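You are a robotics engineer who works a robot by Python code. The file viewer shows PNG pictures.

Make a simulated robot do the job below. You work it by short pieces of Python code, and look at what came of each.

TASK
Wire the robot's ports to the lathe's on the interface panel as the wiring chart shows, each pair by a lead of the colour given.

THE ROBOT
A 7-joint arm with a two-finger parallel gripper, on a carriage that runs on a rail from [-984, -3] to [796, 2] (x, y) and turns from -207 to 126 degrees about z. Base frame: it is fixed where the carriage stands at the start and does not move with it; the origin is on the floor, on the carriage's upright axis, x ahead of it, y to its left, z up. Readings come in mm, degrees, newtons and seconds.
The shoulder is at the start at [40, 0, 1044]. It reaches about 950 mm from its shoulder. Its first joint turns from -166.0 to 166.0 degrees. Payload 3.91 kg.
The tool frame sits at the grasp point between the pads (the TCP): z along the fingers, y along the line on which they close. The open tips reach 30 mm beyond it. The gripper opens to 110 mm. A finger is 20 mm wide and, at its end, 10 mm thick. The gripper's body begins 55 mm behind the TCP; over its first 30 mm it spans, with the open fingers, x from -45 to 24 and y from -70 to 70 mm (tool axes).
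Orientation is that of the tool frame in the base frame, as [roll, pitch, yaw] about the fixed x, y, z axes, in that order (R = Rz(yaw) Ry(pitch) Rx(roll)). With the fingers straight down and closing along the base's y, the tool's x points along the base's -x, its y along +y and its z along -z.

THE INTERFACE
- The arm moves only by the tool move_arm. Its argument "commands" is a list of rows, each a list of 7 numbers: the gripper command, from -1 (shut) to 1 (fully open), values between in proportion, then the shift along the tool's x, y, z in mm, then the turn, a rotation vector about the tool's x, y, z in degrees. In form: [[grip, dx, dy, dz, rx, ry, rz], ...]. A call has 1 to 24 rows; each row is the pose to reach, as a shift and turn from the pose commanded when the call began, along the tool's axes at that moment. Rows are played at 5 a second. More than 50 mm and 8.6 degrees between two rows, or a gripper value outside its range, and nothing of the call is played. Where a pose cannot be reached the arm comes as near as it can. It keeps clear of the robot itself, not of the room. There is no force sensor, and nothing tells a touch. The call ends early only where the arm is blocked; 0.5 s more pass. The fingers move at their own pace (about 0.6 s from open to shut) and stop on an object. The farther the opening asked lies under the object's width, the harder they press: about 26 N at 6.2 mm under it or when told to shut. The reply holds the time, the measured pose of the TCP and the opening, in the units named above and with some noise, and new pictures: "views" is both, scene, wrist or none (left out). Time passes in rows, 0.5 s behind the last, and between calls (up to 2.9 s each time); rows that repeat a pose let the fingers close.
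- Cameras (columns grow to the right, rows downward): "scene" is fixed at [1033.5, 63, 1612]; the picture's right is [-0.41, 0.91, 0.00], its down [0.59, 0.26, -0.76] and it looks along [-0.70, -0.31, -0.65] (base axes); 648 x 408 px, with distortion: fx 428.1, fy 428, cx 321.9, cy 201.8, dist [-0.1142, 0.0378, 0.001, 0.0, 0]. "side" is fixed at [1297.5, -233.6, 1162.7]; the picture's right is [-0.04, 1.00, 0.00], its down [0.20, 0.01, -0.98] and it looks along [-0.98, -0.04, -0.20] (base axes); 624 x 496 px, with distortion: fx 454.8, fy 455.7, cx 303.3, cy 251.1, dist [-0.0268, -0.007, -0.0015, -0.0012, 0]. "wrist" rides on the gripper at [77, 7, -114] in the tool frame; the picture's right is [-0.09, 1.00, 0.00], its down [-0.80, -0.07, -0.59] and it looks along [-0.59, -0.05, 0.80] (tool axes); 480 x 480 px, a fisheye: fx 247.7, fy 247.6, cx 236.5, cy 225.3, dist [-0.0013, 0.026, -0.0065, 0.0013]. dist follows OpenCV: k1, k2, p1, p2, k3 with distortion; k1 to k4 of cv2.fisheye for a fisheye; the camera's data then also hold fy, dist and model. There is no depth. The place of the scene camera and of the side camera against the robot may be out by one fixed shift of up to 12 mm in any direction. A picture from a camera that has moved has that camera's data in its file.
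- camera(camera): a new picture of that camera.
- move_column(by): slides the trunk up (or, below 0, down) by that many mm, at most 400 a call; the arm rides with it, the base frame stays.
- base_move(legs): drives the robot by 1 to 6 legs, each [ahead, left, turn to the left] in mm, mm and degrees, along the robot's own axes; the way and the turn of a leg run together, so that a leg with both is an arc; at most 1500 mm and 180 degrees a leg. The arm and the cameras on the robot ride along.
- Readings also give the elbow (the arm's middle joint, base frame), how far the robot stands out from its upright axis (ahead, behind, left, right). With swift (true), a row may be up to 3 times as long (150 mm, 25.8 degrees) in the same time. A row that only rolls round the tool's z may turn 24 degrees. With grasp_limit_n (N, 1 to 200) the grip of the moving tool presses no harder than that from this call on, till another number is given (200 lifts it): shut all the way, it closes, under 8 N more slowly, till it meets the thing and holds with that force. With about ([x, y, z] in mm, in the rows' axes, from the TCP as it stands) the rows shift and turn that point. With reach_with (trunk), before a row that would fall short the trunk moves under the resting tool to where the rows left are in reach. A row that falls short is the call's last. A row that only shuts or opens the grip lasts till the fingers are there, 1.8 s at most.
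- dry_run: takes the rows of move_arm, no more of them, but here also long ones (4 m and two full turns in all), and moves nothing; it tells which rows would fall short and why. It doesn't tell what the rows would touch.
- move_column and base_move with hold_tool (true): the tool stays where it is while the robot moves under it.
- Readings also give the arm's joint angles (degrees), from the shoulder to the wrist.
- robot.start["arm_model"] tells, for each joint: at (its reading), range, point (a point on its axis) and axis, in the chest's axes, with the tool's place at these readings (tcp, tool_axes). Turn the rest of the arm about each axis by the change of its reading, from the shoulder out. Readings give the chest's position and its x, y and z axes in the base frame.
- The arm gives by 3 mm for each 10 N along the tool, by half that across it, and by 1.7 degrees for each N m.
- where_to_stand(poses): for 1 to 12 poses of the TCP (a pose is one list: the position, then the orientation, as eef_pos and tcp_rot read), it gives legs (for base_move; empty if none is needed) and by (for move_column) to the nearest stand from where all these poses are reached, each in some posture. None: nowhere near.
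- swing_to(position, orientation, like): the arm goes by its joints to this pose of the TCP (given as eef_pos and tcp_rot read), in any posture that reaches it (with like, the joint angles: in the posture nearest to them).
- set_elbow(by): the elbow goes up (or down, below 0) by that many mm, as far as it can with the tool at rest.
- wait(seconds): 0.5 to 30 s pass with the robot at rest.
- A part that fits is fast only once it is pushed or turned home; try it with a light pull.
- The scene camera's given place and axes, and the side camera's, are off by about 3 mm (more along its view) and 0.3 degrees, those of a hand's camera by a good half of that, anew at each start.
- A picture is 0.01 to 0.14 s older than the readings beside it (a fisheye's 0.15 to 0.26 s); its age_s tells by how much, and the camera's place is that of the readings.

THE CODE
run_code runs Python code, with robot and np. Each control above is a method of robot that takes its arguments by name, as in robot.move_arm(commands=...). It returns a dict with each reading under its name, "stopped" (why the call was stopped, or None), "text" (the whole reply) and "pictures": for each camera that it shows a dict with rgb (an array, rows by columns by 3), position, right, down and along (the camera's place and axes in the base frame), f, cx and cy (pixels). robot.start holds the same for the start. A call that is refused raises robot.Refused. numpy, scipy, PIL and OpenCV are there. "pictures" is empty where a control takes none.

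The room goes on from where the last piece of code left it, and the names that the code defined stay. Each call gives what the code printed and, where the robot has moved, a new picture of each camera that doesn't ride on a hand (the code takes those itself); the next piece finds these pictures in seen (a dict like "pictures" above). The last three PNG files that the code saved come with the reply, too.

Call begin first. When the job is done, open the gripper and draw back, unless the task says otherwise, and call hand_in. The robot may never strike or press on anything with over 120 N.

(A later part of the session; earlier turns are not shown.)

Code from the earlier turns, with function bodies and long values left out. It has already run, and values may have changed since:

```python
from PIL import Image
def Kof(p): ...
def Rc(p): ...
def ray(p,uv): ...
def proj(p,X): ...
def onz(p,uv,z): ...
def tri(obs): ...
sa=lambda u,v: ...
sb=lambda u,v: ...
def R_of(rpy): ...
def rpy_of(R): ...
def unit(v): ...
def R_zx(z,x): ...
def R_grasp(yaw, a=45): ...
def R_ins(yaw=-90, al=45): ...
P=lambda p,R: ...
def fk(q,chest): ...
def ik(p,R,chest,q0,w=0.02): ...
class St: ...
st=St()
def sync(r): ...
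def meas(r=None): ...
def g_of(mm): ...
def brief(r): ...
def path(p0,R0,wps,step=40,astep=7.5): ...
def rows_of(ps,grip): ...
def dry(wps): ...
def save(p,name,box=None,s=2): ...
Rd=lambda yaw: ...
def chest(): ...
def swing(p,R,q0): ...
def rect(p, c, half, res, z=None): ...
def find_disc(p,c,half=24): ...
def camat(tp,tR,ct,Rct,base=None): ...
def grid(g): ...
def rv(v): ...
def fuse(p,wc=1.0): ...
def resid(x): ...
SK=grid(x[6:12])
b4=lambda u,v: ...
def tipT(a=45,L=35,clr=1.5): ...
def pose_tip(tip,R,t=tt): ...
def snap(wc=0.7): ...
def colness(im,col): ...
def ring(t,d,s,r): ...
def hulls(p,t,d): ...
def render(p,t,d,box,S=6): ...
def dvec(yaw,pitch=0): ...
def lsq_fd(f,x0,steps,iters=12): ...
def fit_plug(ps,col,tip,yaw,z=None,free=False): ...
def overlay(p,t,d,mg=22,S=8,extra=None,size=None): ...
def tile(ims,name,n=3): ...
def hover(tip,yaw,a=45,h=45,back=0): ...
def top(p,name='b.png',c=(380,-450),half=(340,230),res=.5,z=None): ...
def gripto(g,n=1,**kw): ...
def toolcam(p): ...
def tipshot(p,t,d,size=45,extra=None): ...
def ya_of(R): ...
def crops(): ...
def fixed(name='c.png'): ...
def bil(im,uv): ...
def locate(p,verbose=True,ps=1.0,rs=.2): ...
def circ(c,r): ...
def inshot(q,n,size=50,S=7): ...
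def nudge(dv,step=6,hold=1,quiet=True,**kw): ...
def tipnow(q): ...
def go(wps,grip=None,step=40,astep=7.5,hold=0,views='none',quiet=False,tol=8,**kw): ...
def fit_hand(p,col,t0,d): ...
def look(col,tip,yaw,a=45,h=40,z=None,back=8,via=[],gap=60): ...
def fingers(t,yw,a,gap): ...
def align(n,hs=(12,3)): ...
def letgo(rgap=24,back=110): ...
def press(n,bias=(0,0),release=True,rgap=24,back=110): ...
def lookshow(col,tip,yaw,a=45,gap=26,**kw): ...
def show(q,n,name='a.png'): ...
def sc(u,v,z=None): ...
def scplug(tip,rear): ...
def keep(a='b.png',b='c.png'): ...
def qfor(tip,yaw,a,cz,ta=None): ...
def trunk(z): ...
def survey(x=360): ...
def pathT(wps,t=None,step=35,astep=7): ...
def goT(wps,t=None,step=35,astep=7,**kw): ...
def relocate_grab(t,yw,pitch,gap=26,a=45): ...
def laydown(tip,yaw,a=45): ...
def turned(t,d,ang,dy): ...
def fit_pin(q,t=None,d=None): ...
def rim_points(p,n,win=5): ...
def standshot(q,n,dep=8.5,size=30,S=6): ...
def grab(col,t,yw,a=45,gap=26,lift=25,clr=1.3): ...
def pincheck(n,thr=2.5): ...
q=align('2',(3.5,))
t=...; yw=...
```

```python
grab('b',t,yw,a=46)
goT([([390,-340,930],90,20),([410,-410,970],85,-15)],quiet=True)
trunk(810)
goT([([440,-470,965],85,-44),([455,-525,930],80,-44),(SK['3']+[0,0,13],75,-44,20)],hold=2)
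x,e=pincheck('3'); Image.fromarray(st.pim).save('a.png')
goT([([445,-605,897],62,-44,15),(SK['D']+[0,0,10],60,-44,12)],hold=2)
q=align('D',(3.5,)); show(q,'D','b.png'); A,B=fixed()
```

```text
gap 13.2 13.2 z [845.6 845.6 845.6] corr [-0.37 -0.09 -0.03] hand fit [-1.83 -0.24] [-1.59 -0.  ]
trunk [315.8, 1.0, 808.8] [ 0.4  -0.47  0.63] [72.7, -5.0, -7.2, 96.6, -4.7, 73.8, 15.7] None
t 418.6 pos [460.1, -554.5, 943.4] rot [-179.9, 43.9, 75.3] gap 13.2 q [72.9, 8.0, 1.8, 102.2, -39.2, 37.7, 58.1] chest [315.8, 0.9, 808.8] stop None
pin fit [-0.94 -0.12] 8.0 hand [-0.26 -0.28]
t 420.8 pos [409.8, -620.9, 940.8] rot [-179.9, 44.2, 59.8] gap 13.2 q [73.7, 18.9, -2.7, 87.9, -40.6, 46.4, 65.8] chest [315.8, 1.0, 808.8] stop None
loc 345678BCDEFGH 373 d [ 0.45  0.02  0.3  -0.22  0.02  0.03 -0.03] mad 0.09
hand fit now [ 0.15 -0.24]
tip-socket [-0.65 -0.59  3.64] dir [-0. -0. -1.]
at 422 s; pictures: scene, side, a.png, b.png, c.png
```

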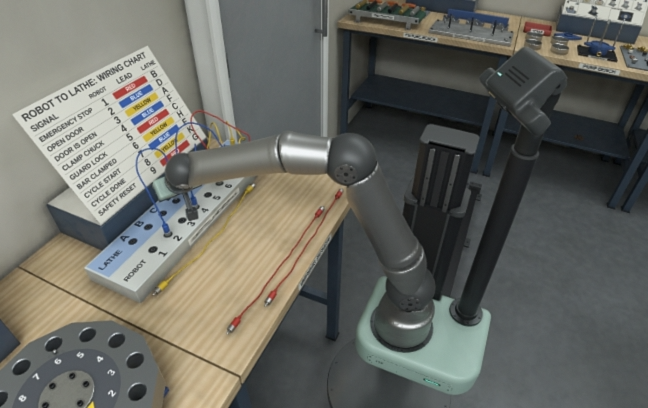

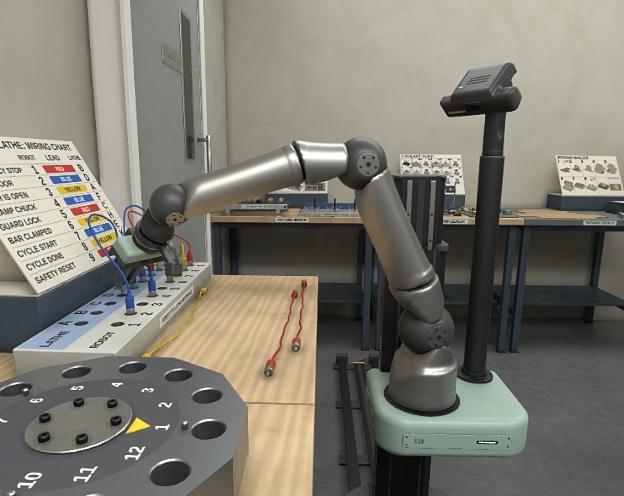

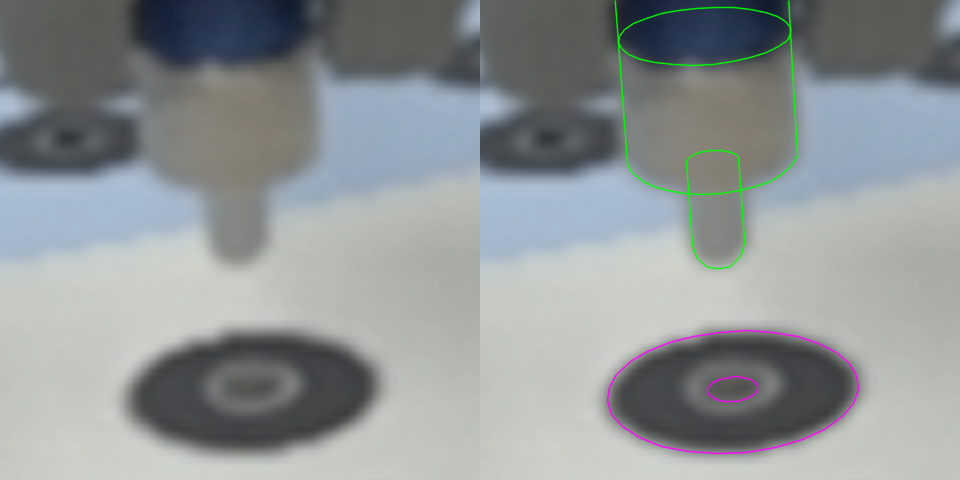

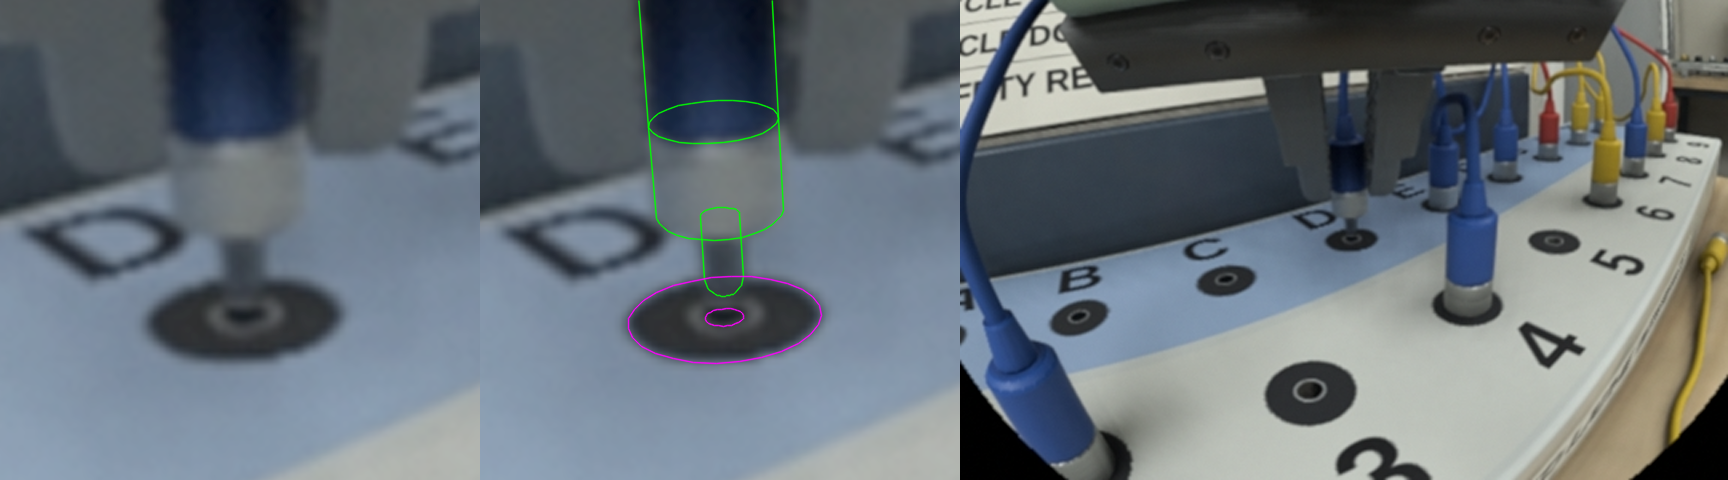

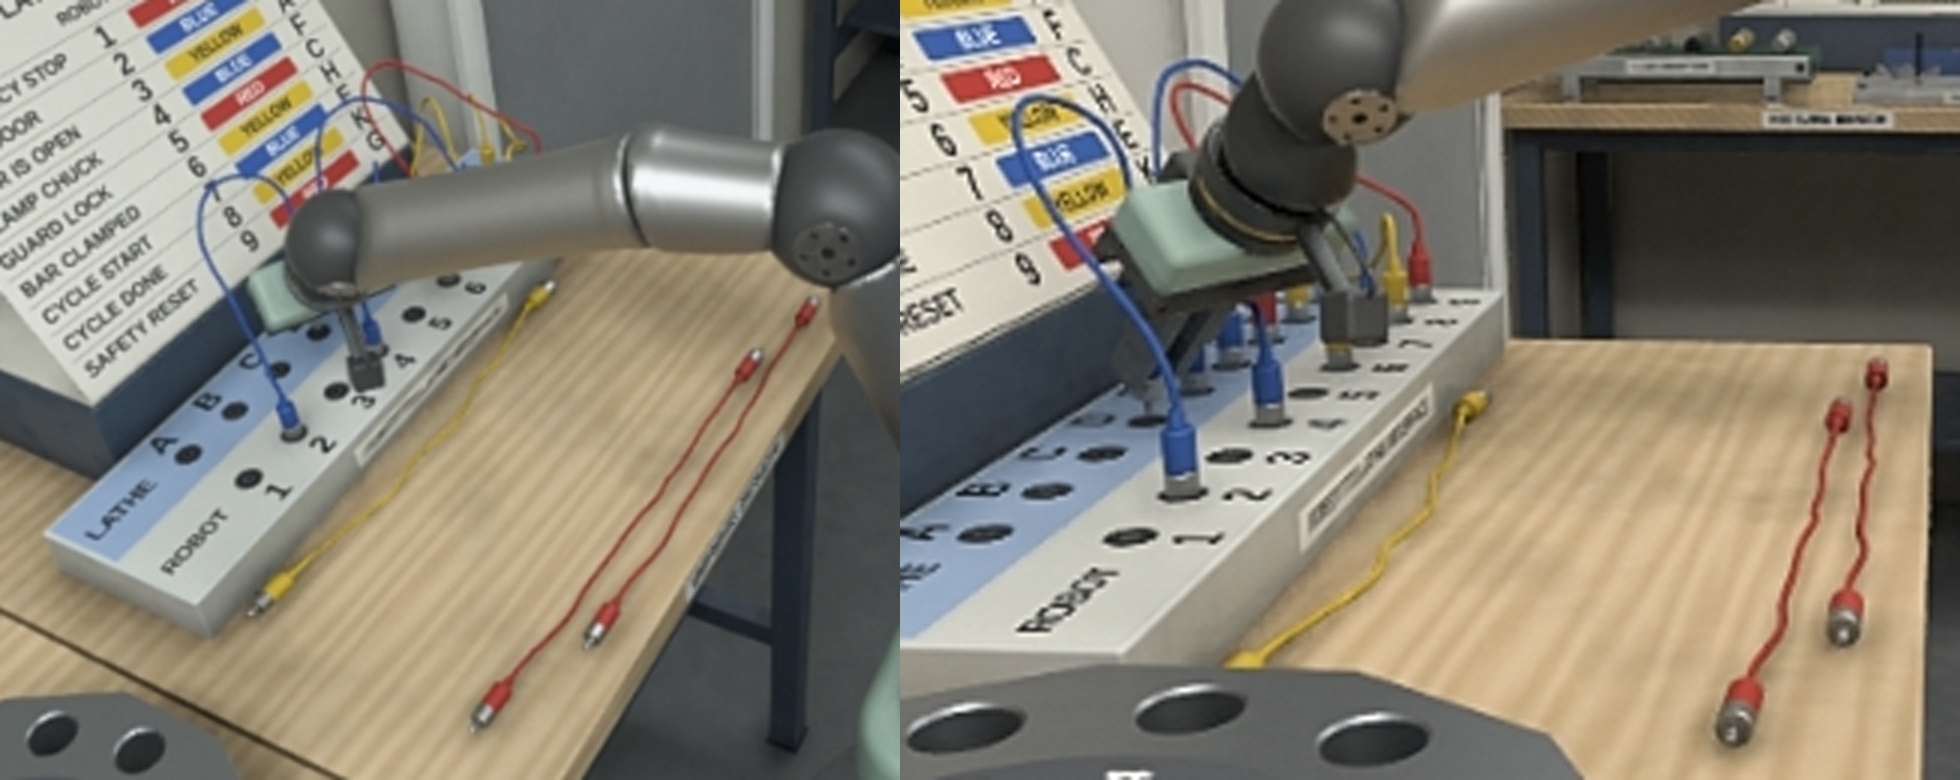

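```python
if press('D',back=140):
    keep()
    p,t,yw=lookshow('r',(667,-303),0,a=45,via=[([520,-430,1000],50,-10),([610,-350,950],15,25)])
    grab('r',t,yw,a=45)
```

```text
cmd -6.5 tip [-0.11 -0.12 -3.06] hand [ 0.32 -0.15] rot [-0.66  0.21 -0.07] 13.2
cmd -17.0 tip [-0.13 -0.17 -8.81] hand [ 0.67 -0.13] rot [-1.09  0.33 -0.04] 13.2
cmd -19.5 tip [-0.15 -0.2  -8.82] hand [ 0.67 -0.14] rot [-1.26  0.3   0.02] 13.2
cmd -6.8 tip [-0.12 -0.12 -8.87] hand [ 0.47 -0.13] rot [-0.32  0.13 -0.1 ] 13.2
SEATED D
t 435.8 pos [610.6, -302.8, 908.0] rot [179.8, -44.9, 0.1] gap 59.4 q [68.0, -7.5, -1.8, 125.9, 52.2, 56.2, 81.7] chest [316.4, 0.0, 811.3] stop None
plug [ 664.94 -303.02  846.4 ] -1.2 err 22.1
gap 13.7 13.7 z [845.9 846.  846. ] corr [-0.23 -0.38  0.98] hand fit [-1.12 -0.3 ] [-1.14 -0.32]
at 440 s; pictures: scene, side, c.png, b.png, a.png
```

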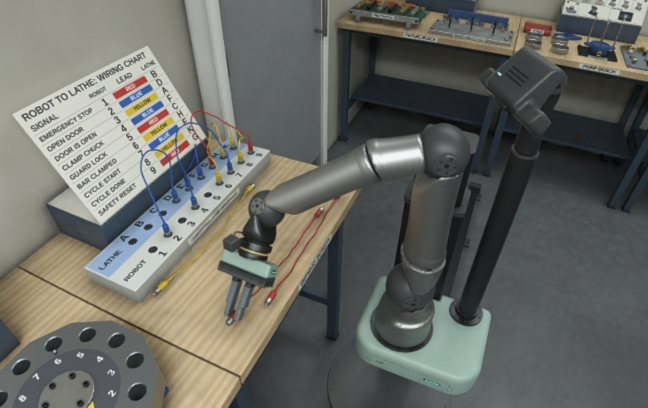

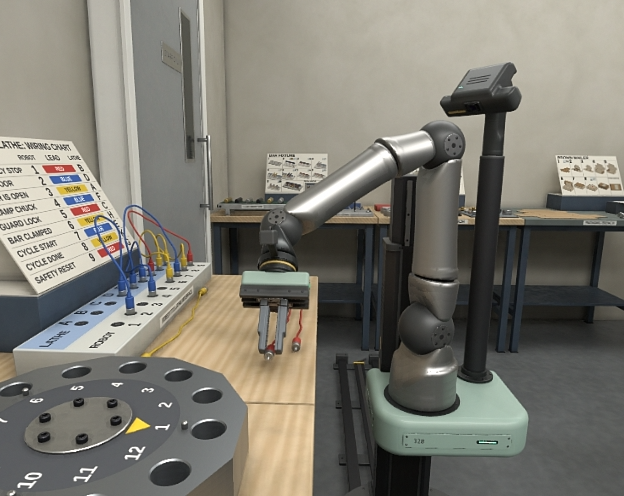

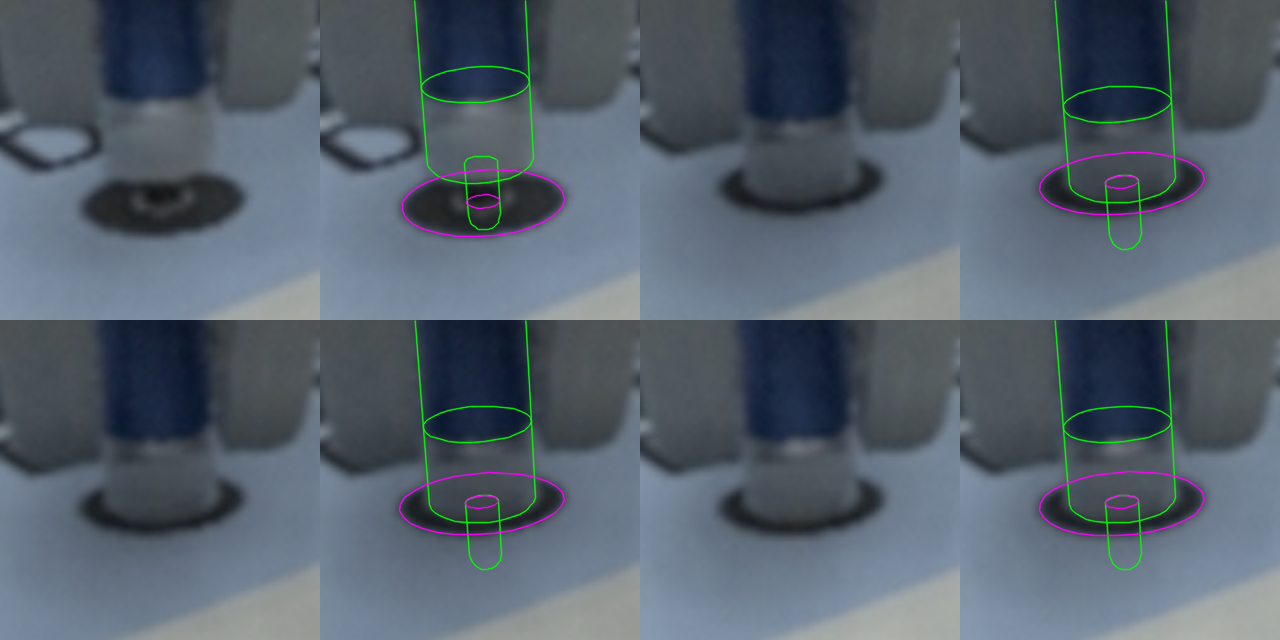

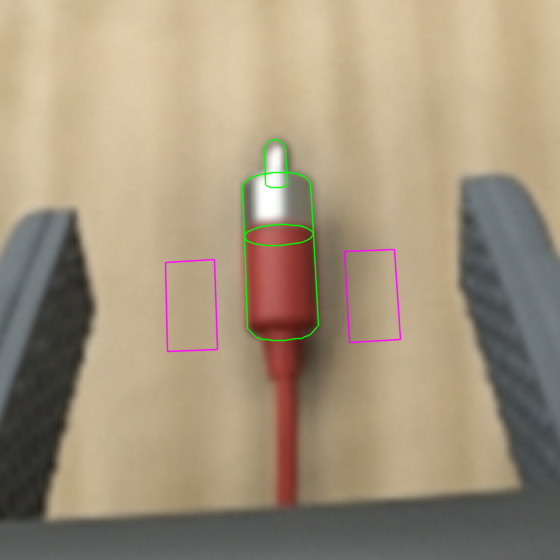

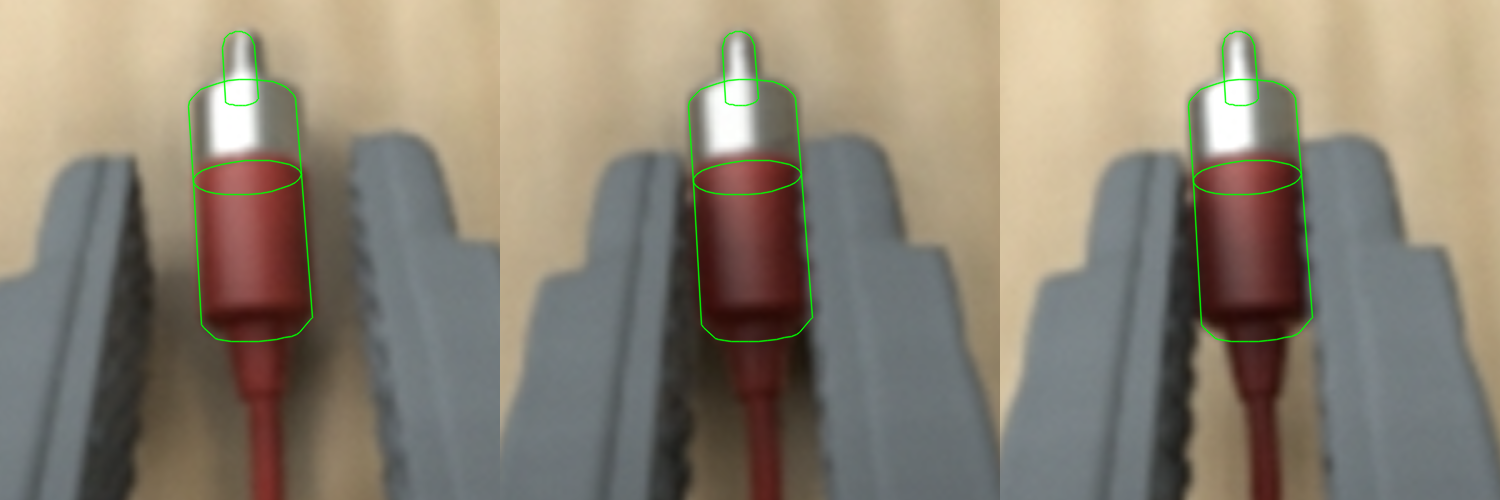

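```python
r=robot.wait(seconds=0.5); st.last=r; brief(r)
print('tracked',st.p,ya_of(st.R),'grip',st.grip,'tip',st.p+st.R@st.tt,st.col,st.a)
p=snap(); print('hand fit',fit_hand(p,st.col,st.tt,st.dt))
A,B=fixed()
```

```text
t 440.0 pos [619.5, -303.2, 894.2] rot [179.7, -44.8, -0.9] gap 13.7 q [66.7, -6.6, -1.7, 127.3, 53.9, 53.1, 81.0] chest [316.4, 0.0, 811.3] stop None
tracked [ 618.09 -302.41  894.76] (np.float64(-1.2146402856961762), np.float64(45.000000000000014)) grip -1 tip [ 663.58 -303.38  872.81] r 45
hand fit [-0.02 -0.38]
at 440 s; pictures: scene, side, c.png
```

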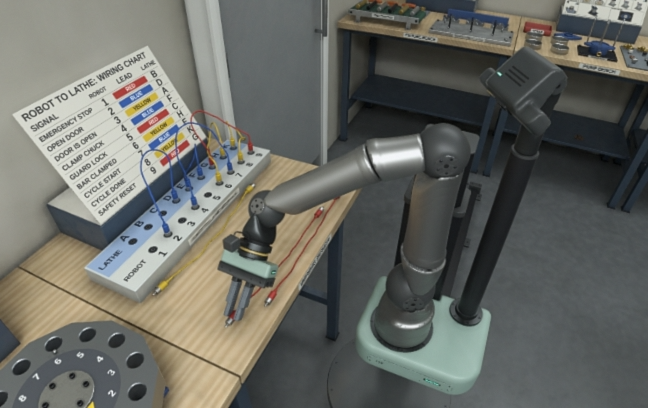

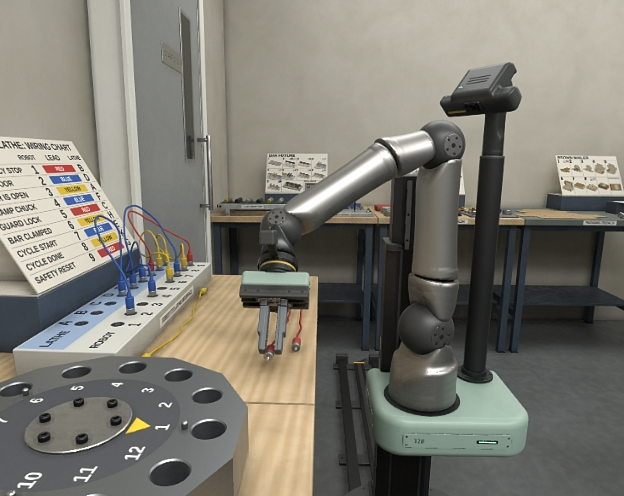

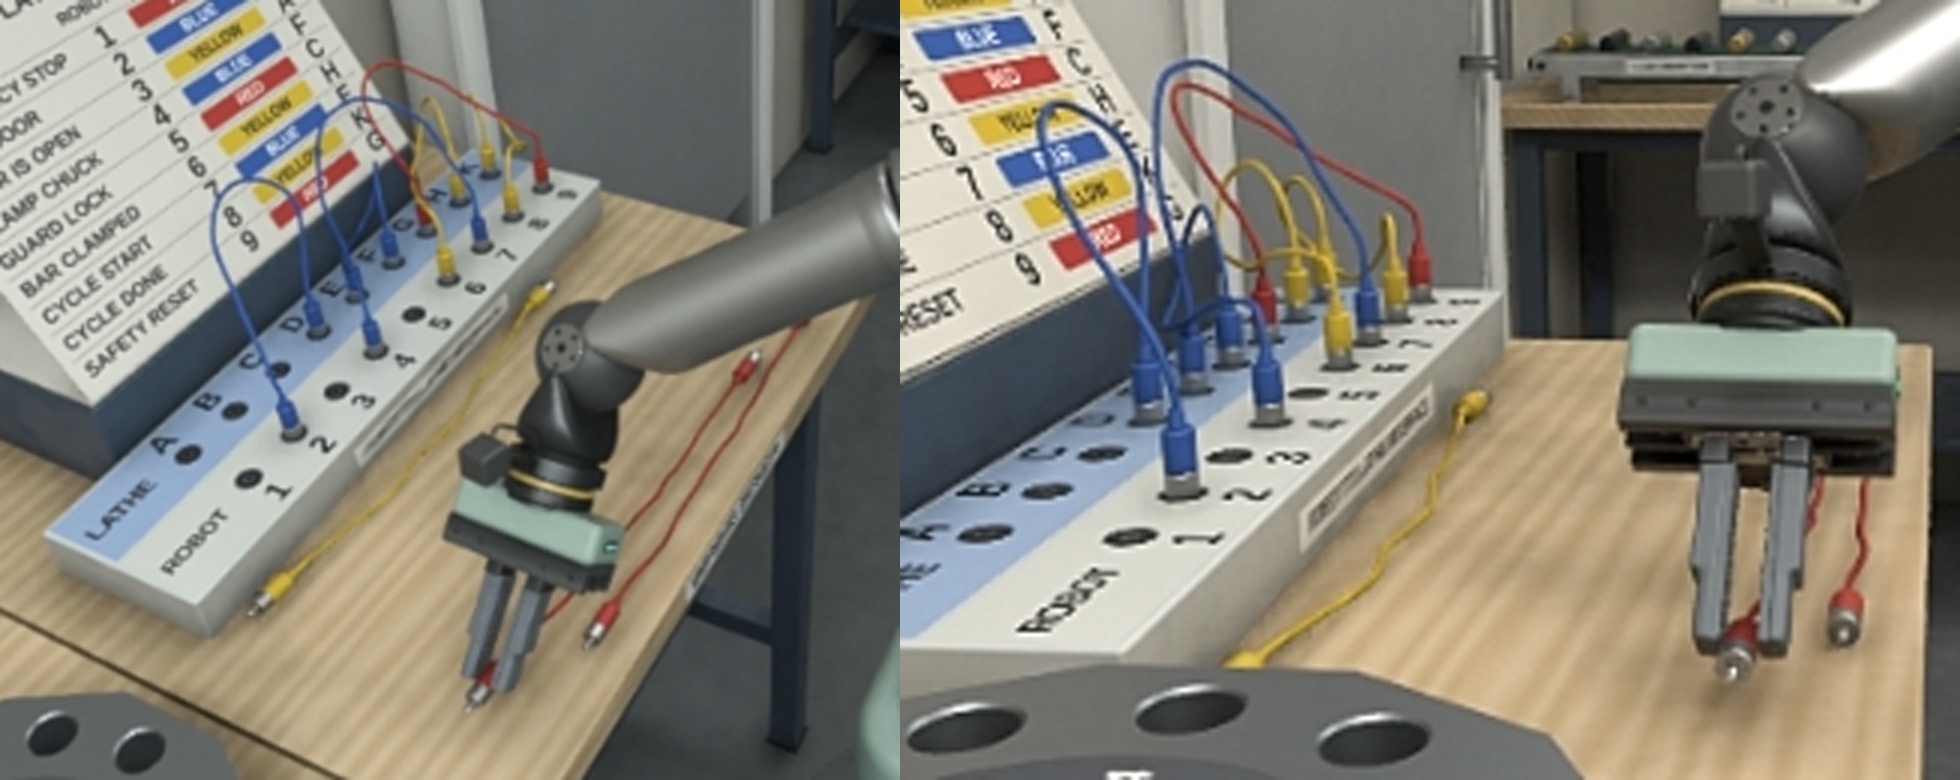

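```python
goT([([700,-430,880],-15,45,20),([670,-450,925],5,30),([630,-490,940],65,0),([600,-530,925],90,-45),(SK['1']+[0,0,13],90,-45,15)],hold=2)
x,e=pincheck('1'); Image.fromarray(st.pim).save('a.png')
q=align('1',(3.5,)); show(q,'1','b.png'); A,B=fixed()
```

```text
t 447.8 pos [567.2, -552.1, 945.5] rot [-179.9, 45.2, 89.8] gap 13.6 q [61.2, 10.7, -1.5, 99.2, -35.8, 33.6, 51.2] chest [316.4, 0.0, 811.0] stop None
pin fit [-1.17 -0.04] 5.6 hand [-0.65 -0.09]
loc 12345BCD 230 d [ 0.29  0.47 -0.01 -0.27 -0.    0.1  -0.12] mad 0.09
hand fit now [-1.09 -0.15]
tip-socket [0.23 0.04 3.07] dir [ 0. -0. -1.]
at 449 s; pictures: scene, side, a.png, b.png, c.png
```

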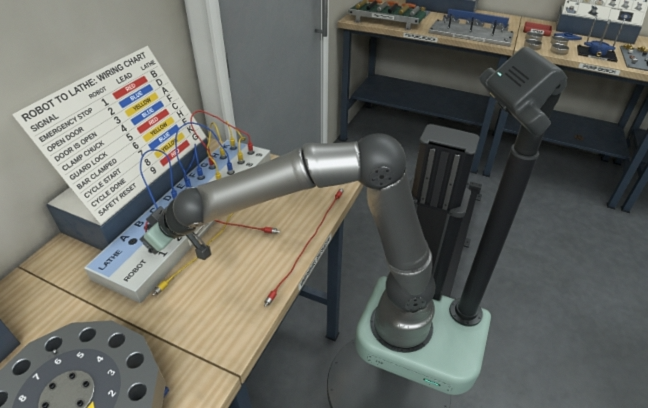

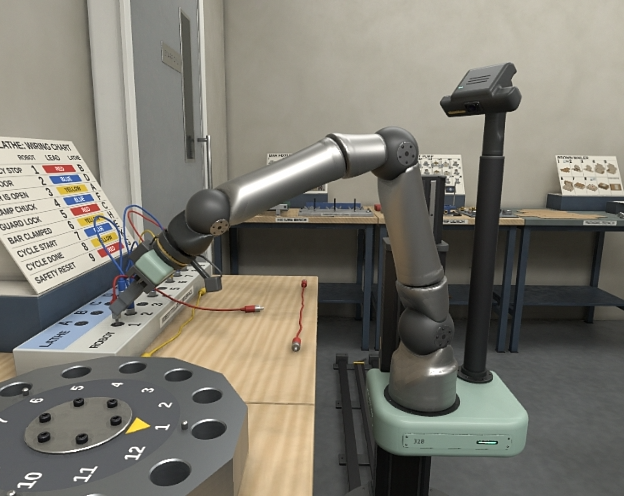

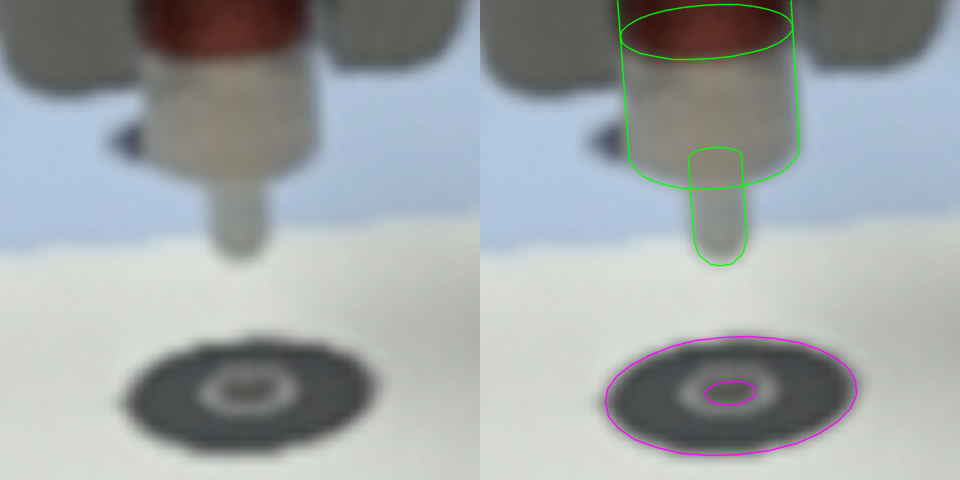

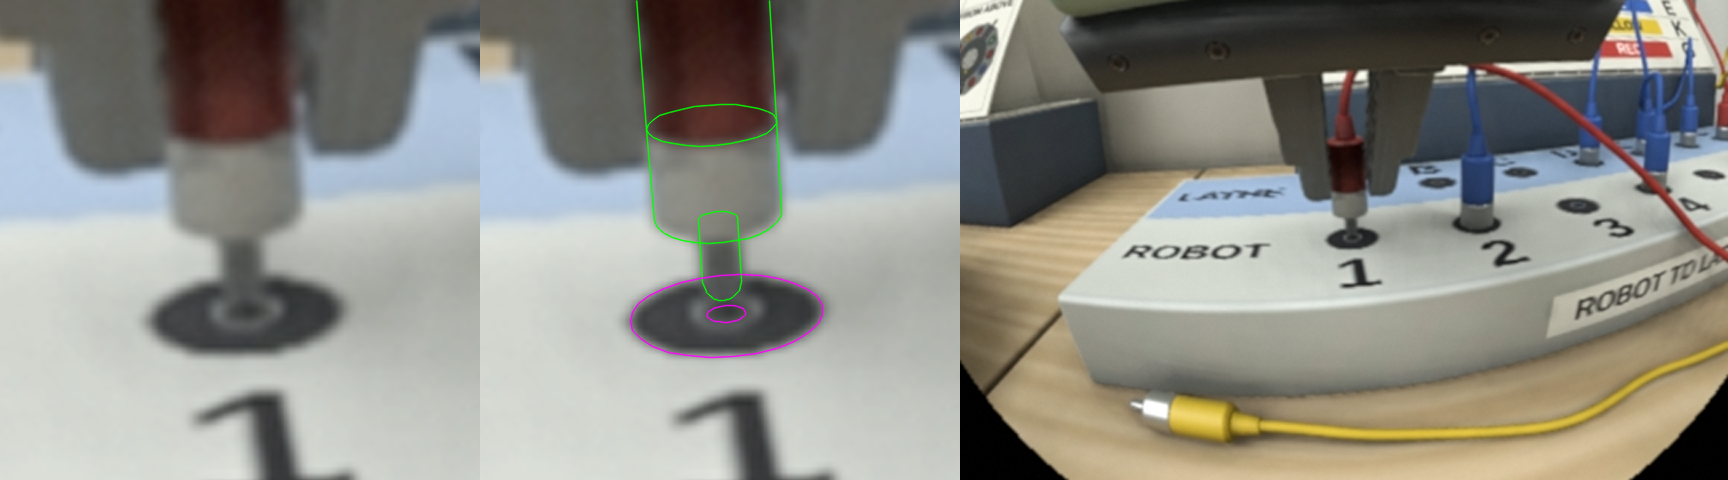

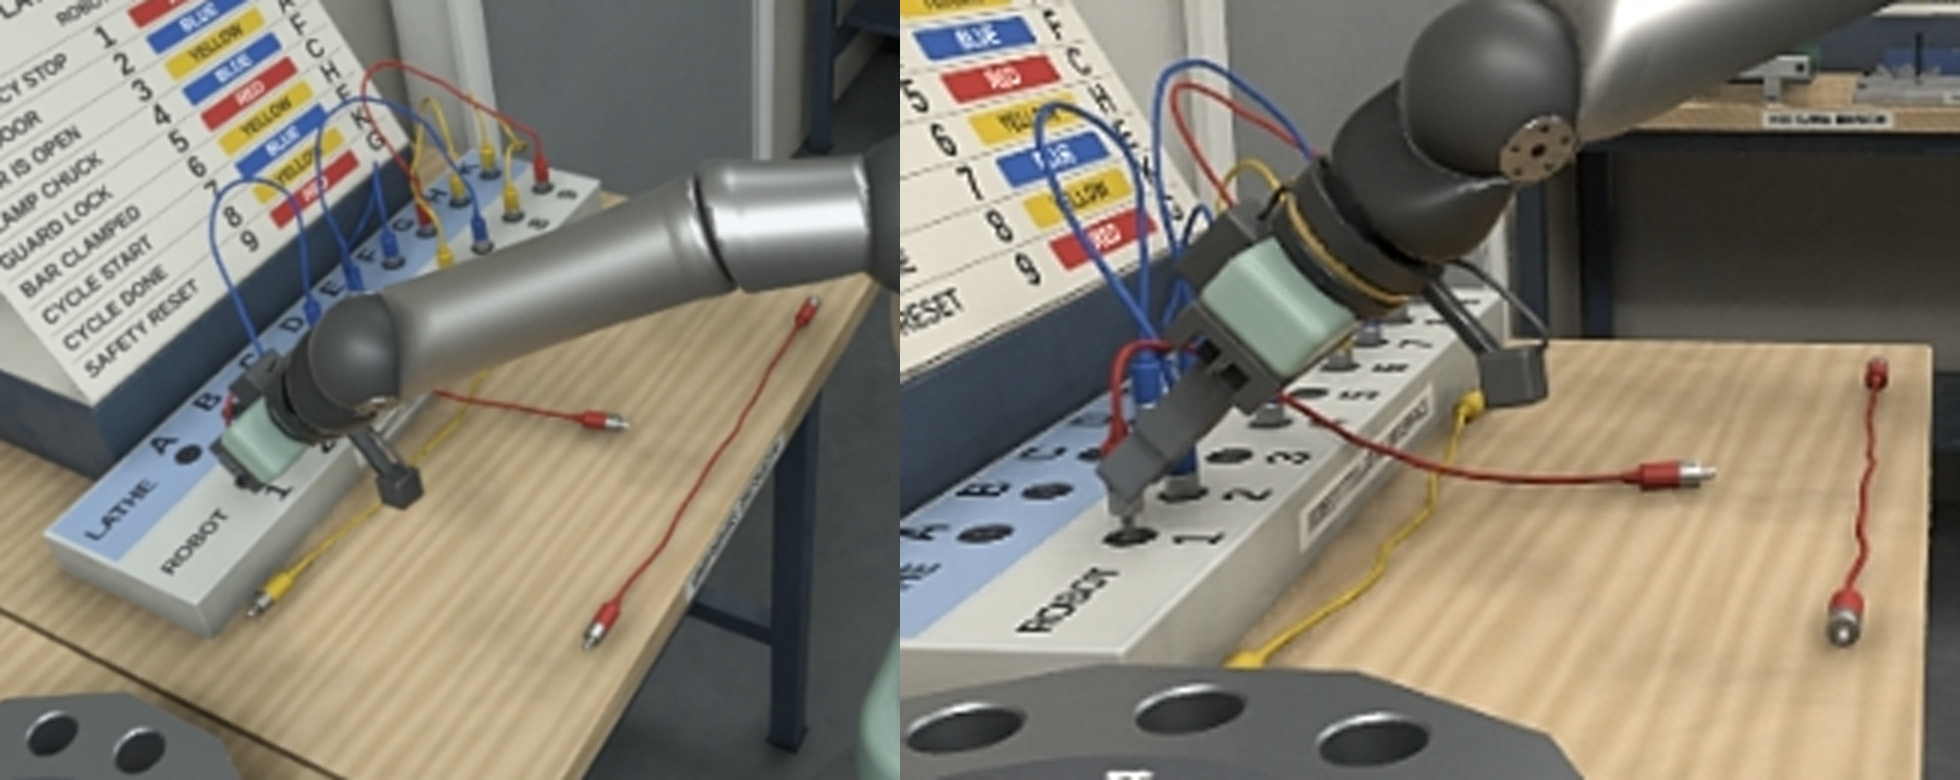

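```python
if press('1'):
    keep()
    tip,yaw=scplug((630,425),(584,418))
    goT([([450,-430,990],100,-10)],quiet=True); trunk(930)
    p,t,yw=lookshow('r',tip,yaw,a=46,h=35)
```

```text
cmd -6.5 tip [ 0.05  0.15 -2.6 ] hand [-1.25 -0.16] rot [-0.68 -0.04 -0.2 ] 13.6
cmd -17.0 tip [-0.   -0.05 -8.58] hand [-0.99 -0.15] rot [-1.23 -0.14 -0.2 ] 13.6
cmd -19.5 tip [ 0.1  -0.08 -8.66] hand [-1.04 -0.14] rot [-1.65 -0.12 -0.2 ] 13.6
cmd -6.7 tip [ 0.11  0.11 -8.56] hand [-1.02 -0.17] rot [-0.66 -0.02 -0.16] 13.6
SEATED 1
from scene [ 354.31 -349.64  846.4 ] 102
trunk [316.5, 1.5, 931.8] [ 1.89  0.3  -0.36] [67.2, 3.1, -10.7, 103.8, 0.4, 63.1, 2.0] None
t 463.7 pos [366.9, -405.4, 903.1] rot [179.9, -45.6, 102.6] gap 59.6 q [76.7, 33.5, -12.3, 93.3, -1.9, 98.9, -11.9] chest [315.9, 0.6, 930.7] stop None
plug [ 335.61 -356.33  846.4 ] 107.7 err 16.4
at 464 s; pictures: scene, side, c.png, b.png
```

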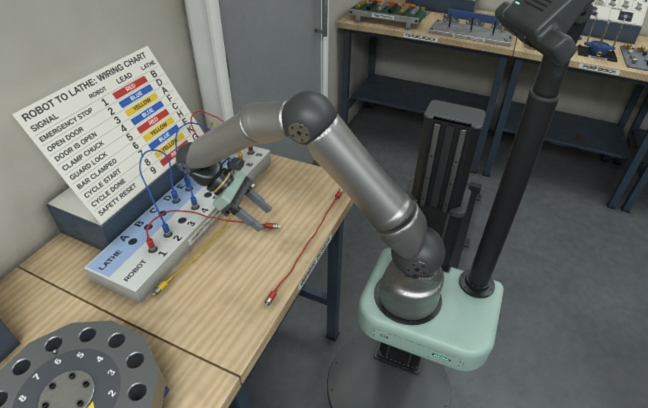

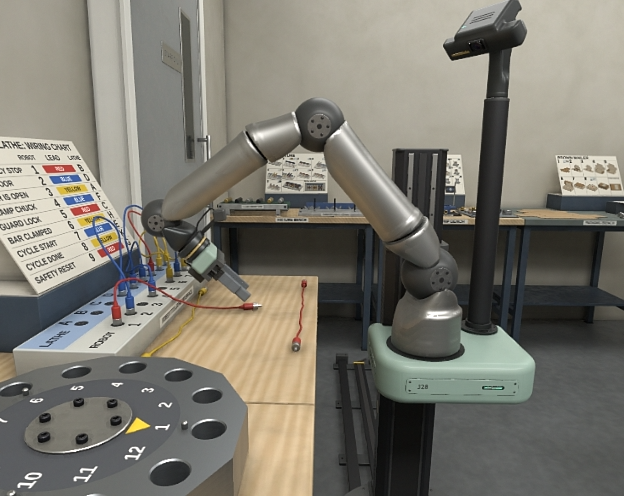

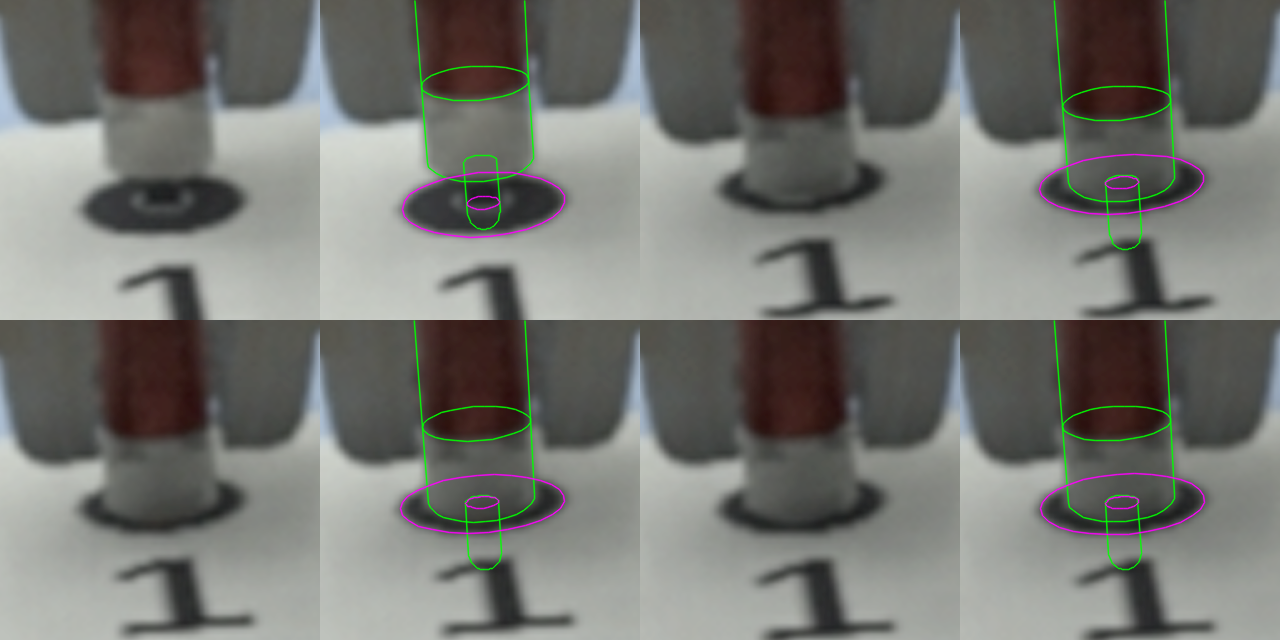

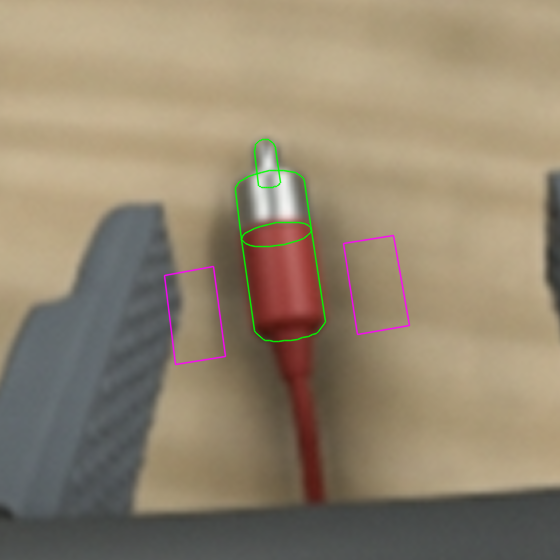

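```python
p,t,yw=lookshow('r',t,yw,a=50,h=30)
grab('r',t,yw,a=50)
goT([([360,-380,920],105,22),([420,-420,960],95,-15)],quiet=True)
trunk(820)
goT([([510,-480,980],80,-40),([545,-560,975],65,-40),([535,-610,950],60,-40,20)],hold=1)
p=snap(); save(p['rgb'][0:300][::-1,::-1],'b.png',None,3); A,B=fixed()
```

```text
t 464.4 pos [354.0, -412.2, 898.1] rot [179.9, -50.2, 107.7] gap 59.6 q [76.9, 36.7, -12.0, 90.8, -6.3, 101.5, -16.0] chest [315.9, 0.6, 930.7] stop None
plug [ 335.23 -356.51  846.4 ] 107.8 err 21.1
gap 13.6 13.6 z [846.5 846.6 846.6] corr [ 0.39 -0.45  0.54] hand fit [-0.02 -0.12] [-0.02 -0.09]
trunk [316.6, 0.5, 822.4] [1.67 0.8  1.5 ] [71.6, -4.0, -8.5, 98.7, -1.9, 70.2, 5.1] None
t 475.8 pos [545.2, -590.7, 1000.4] rot [-180.0, 40.2, 60.0] gap 13.6 q [63.1, 22.4, 2.0, 74.1, -38.2, 65.3, 69.4] chest [316.6, 0.5, 822.4] stop None
at 476 s; pictures: scene, side, a.png, b.png, c.png
```

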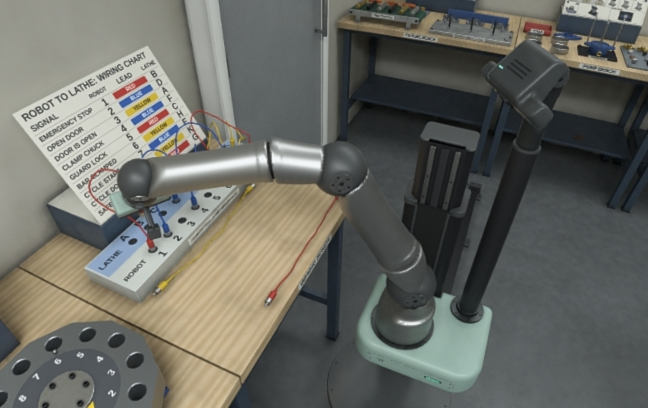

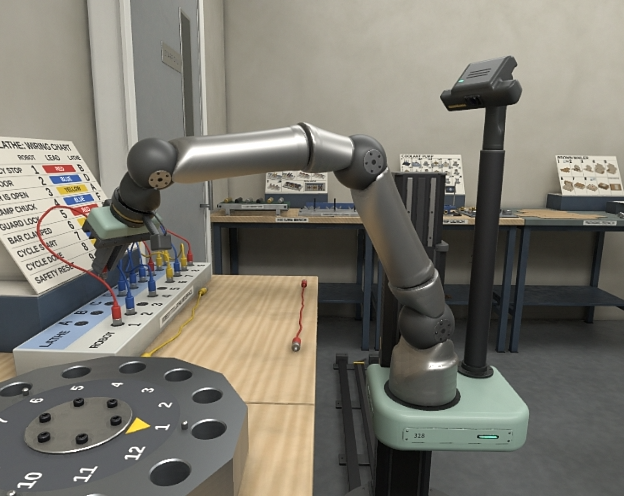

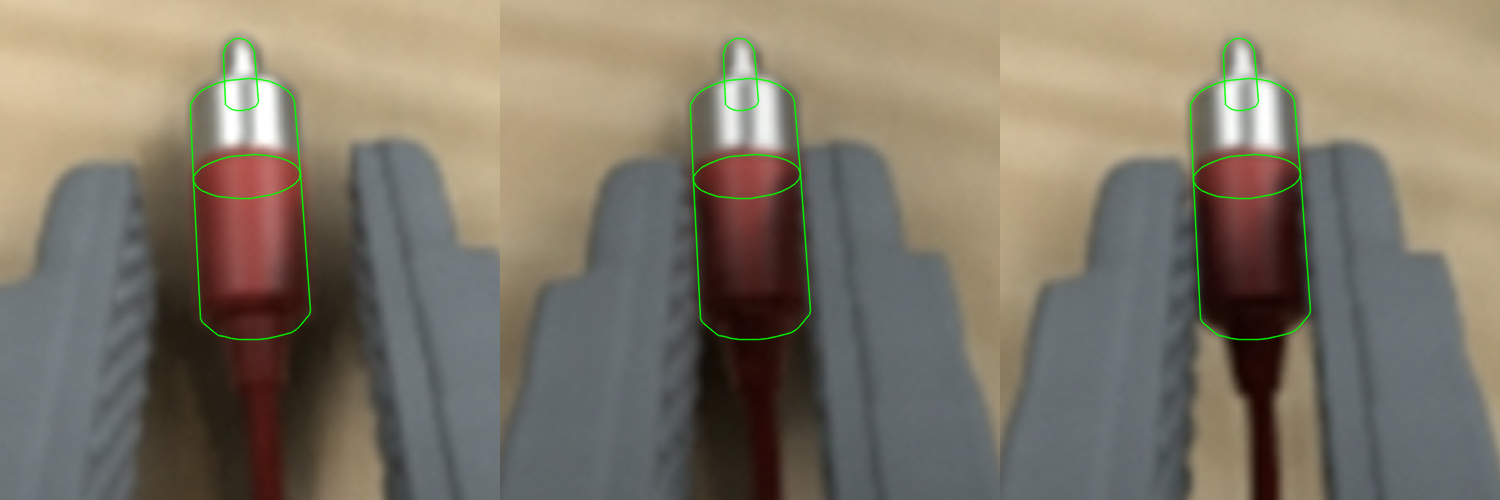

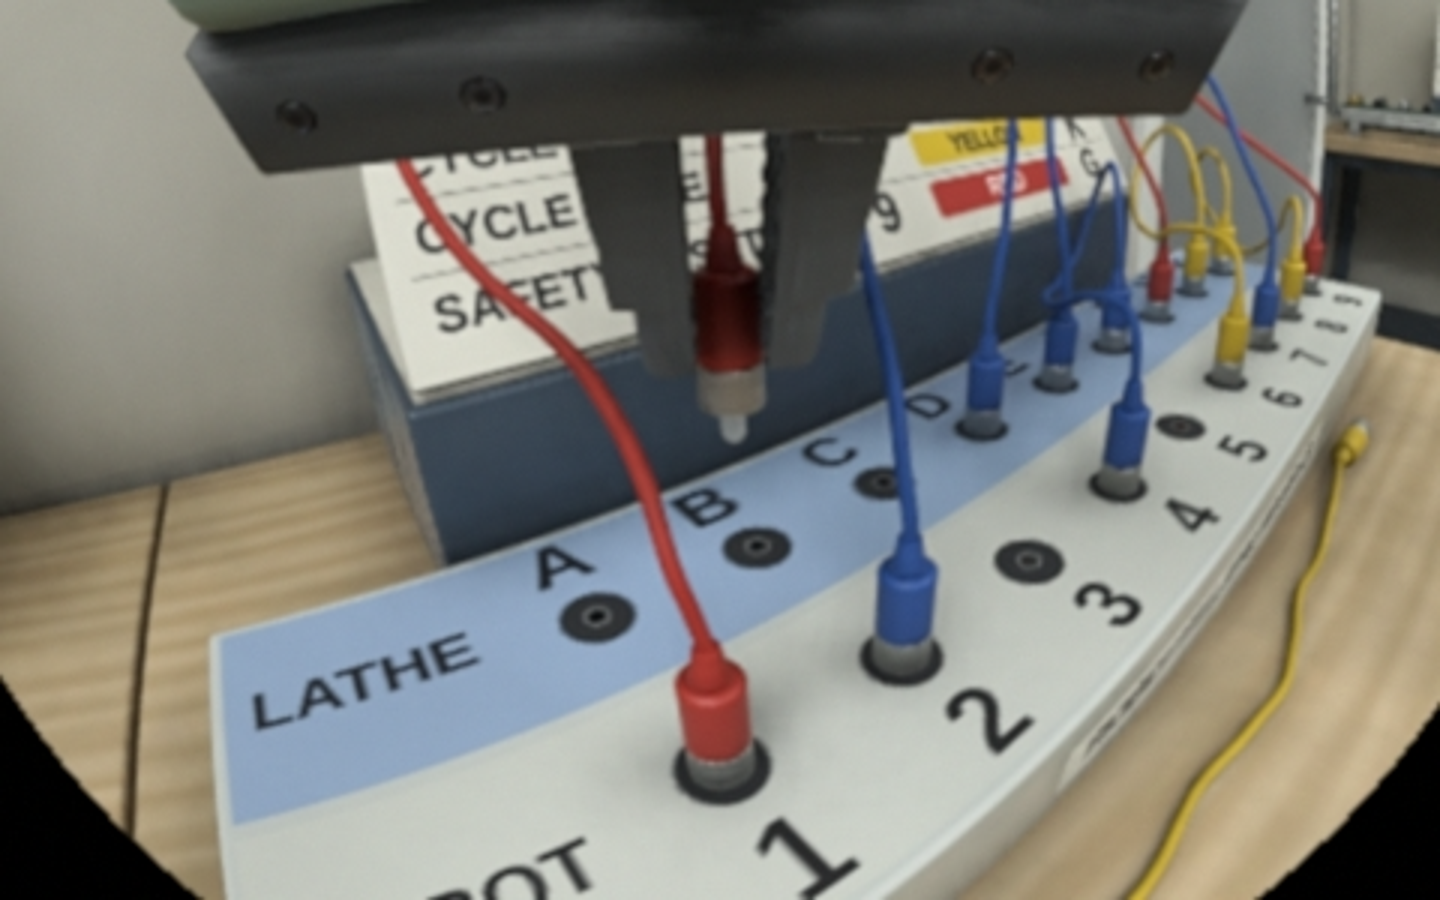

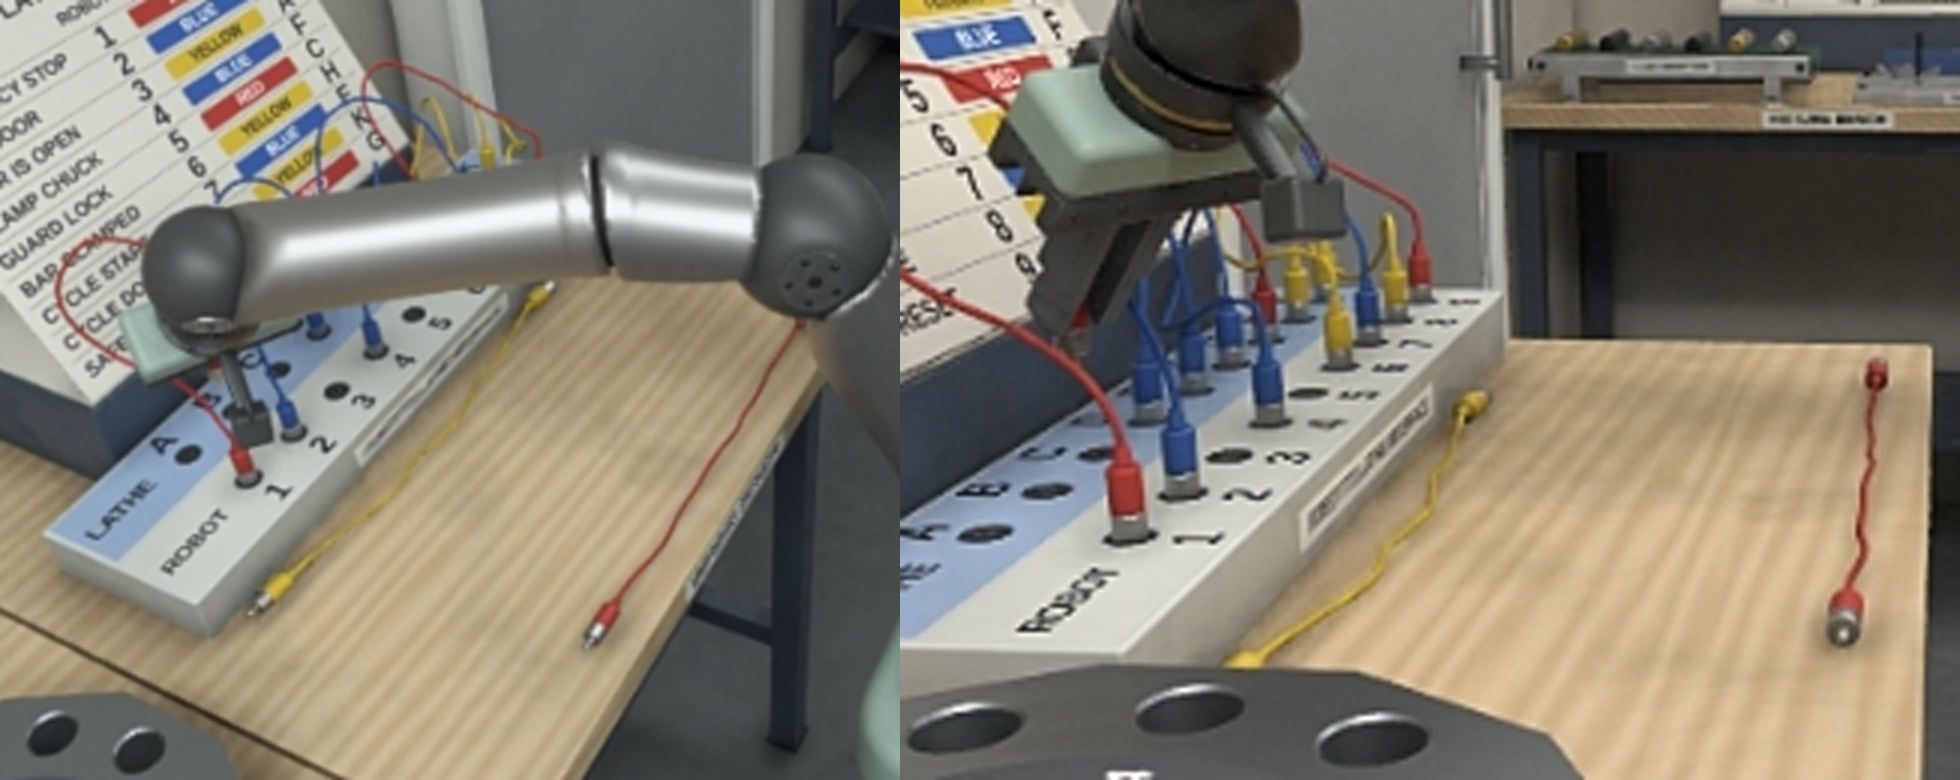

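```python
x,e=pincheck('B')
goT([([520,-630,920],60,-40,15),(SK['B']+[0,0,14],60,-40,12)],hold=2)
q=align('B',(3.5,)); show(q,'B','b.png'); A,B=fixed()
```

```text
pin fit [3.41 0.  ] 16.4 hand [ 0.29 -0.21]
t 477.5 pos [522.2, -619.2, 948.5] rot [-179.9, 40.2, 60.0] gap 13.6 q [67.0, 25.5, 2.4, 77.2, -39.7, 58.4, 70.7] chest [316.6, 1.4, 820.5] stop None
loc 1234567ABCDEFK 404 d [-0.16 -0.2  -0.65 -0.2   0.02  0.06 -0.06] mad 0.09
hand fit now [-0.19 -0.17]
tip-socket [ 0.71 -0.69  4.19] dir [-0.   -0.01 -1.  ]
at 478 s; pictures: scene, side, b.png, c.png
```

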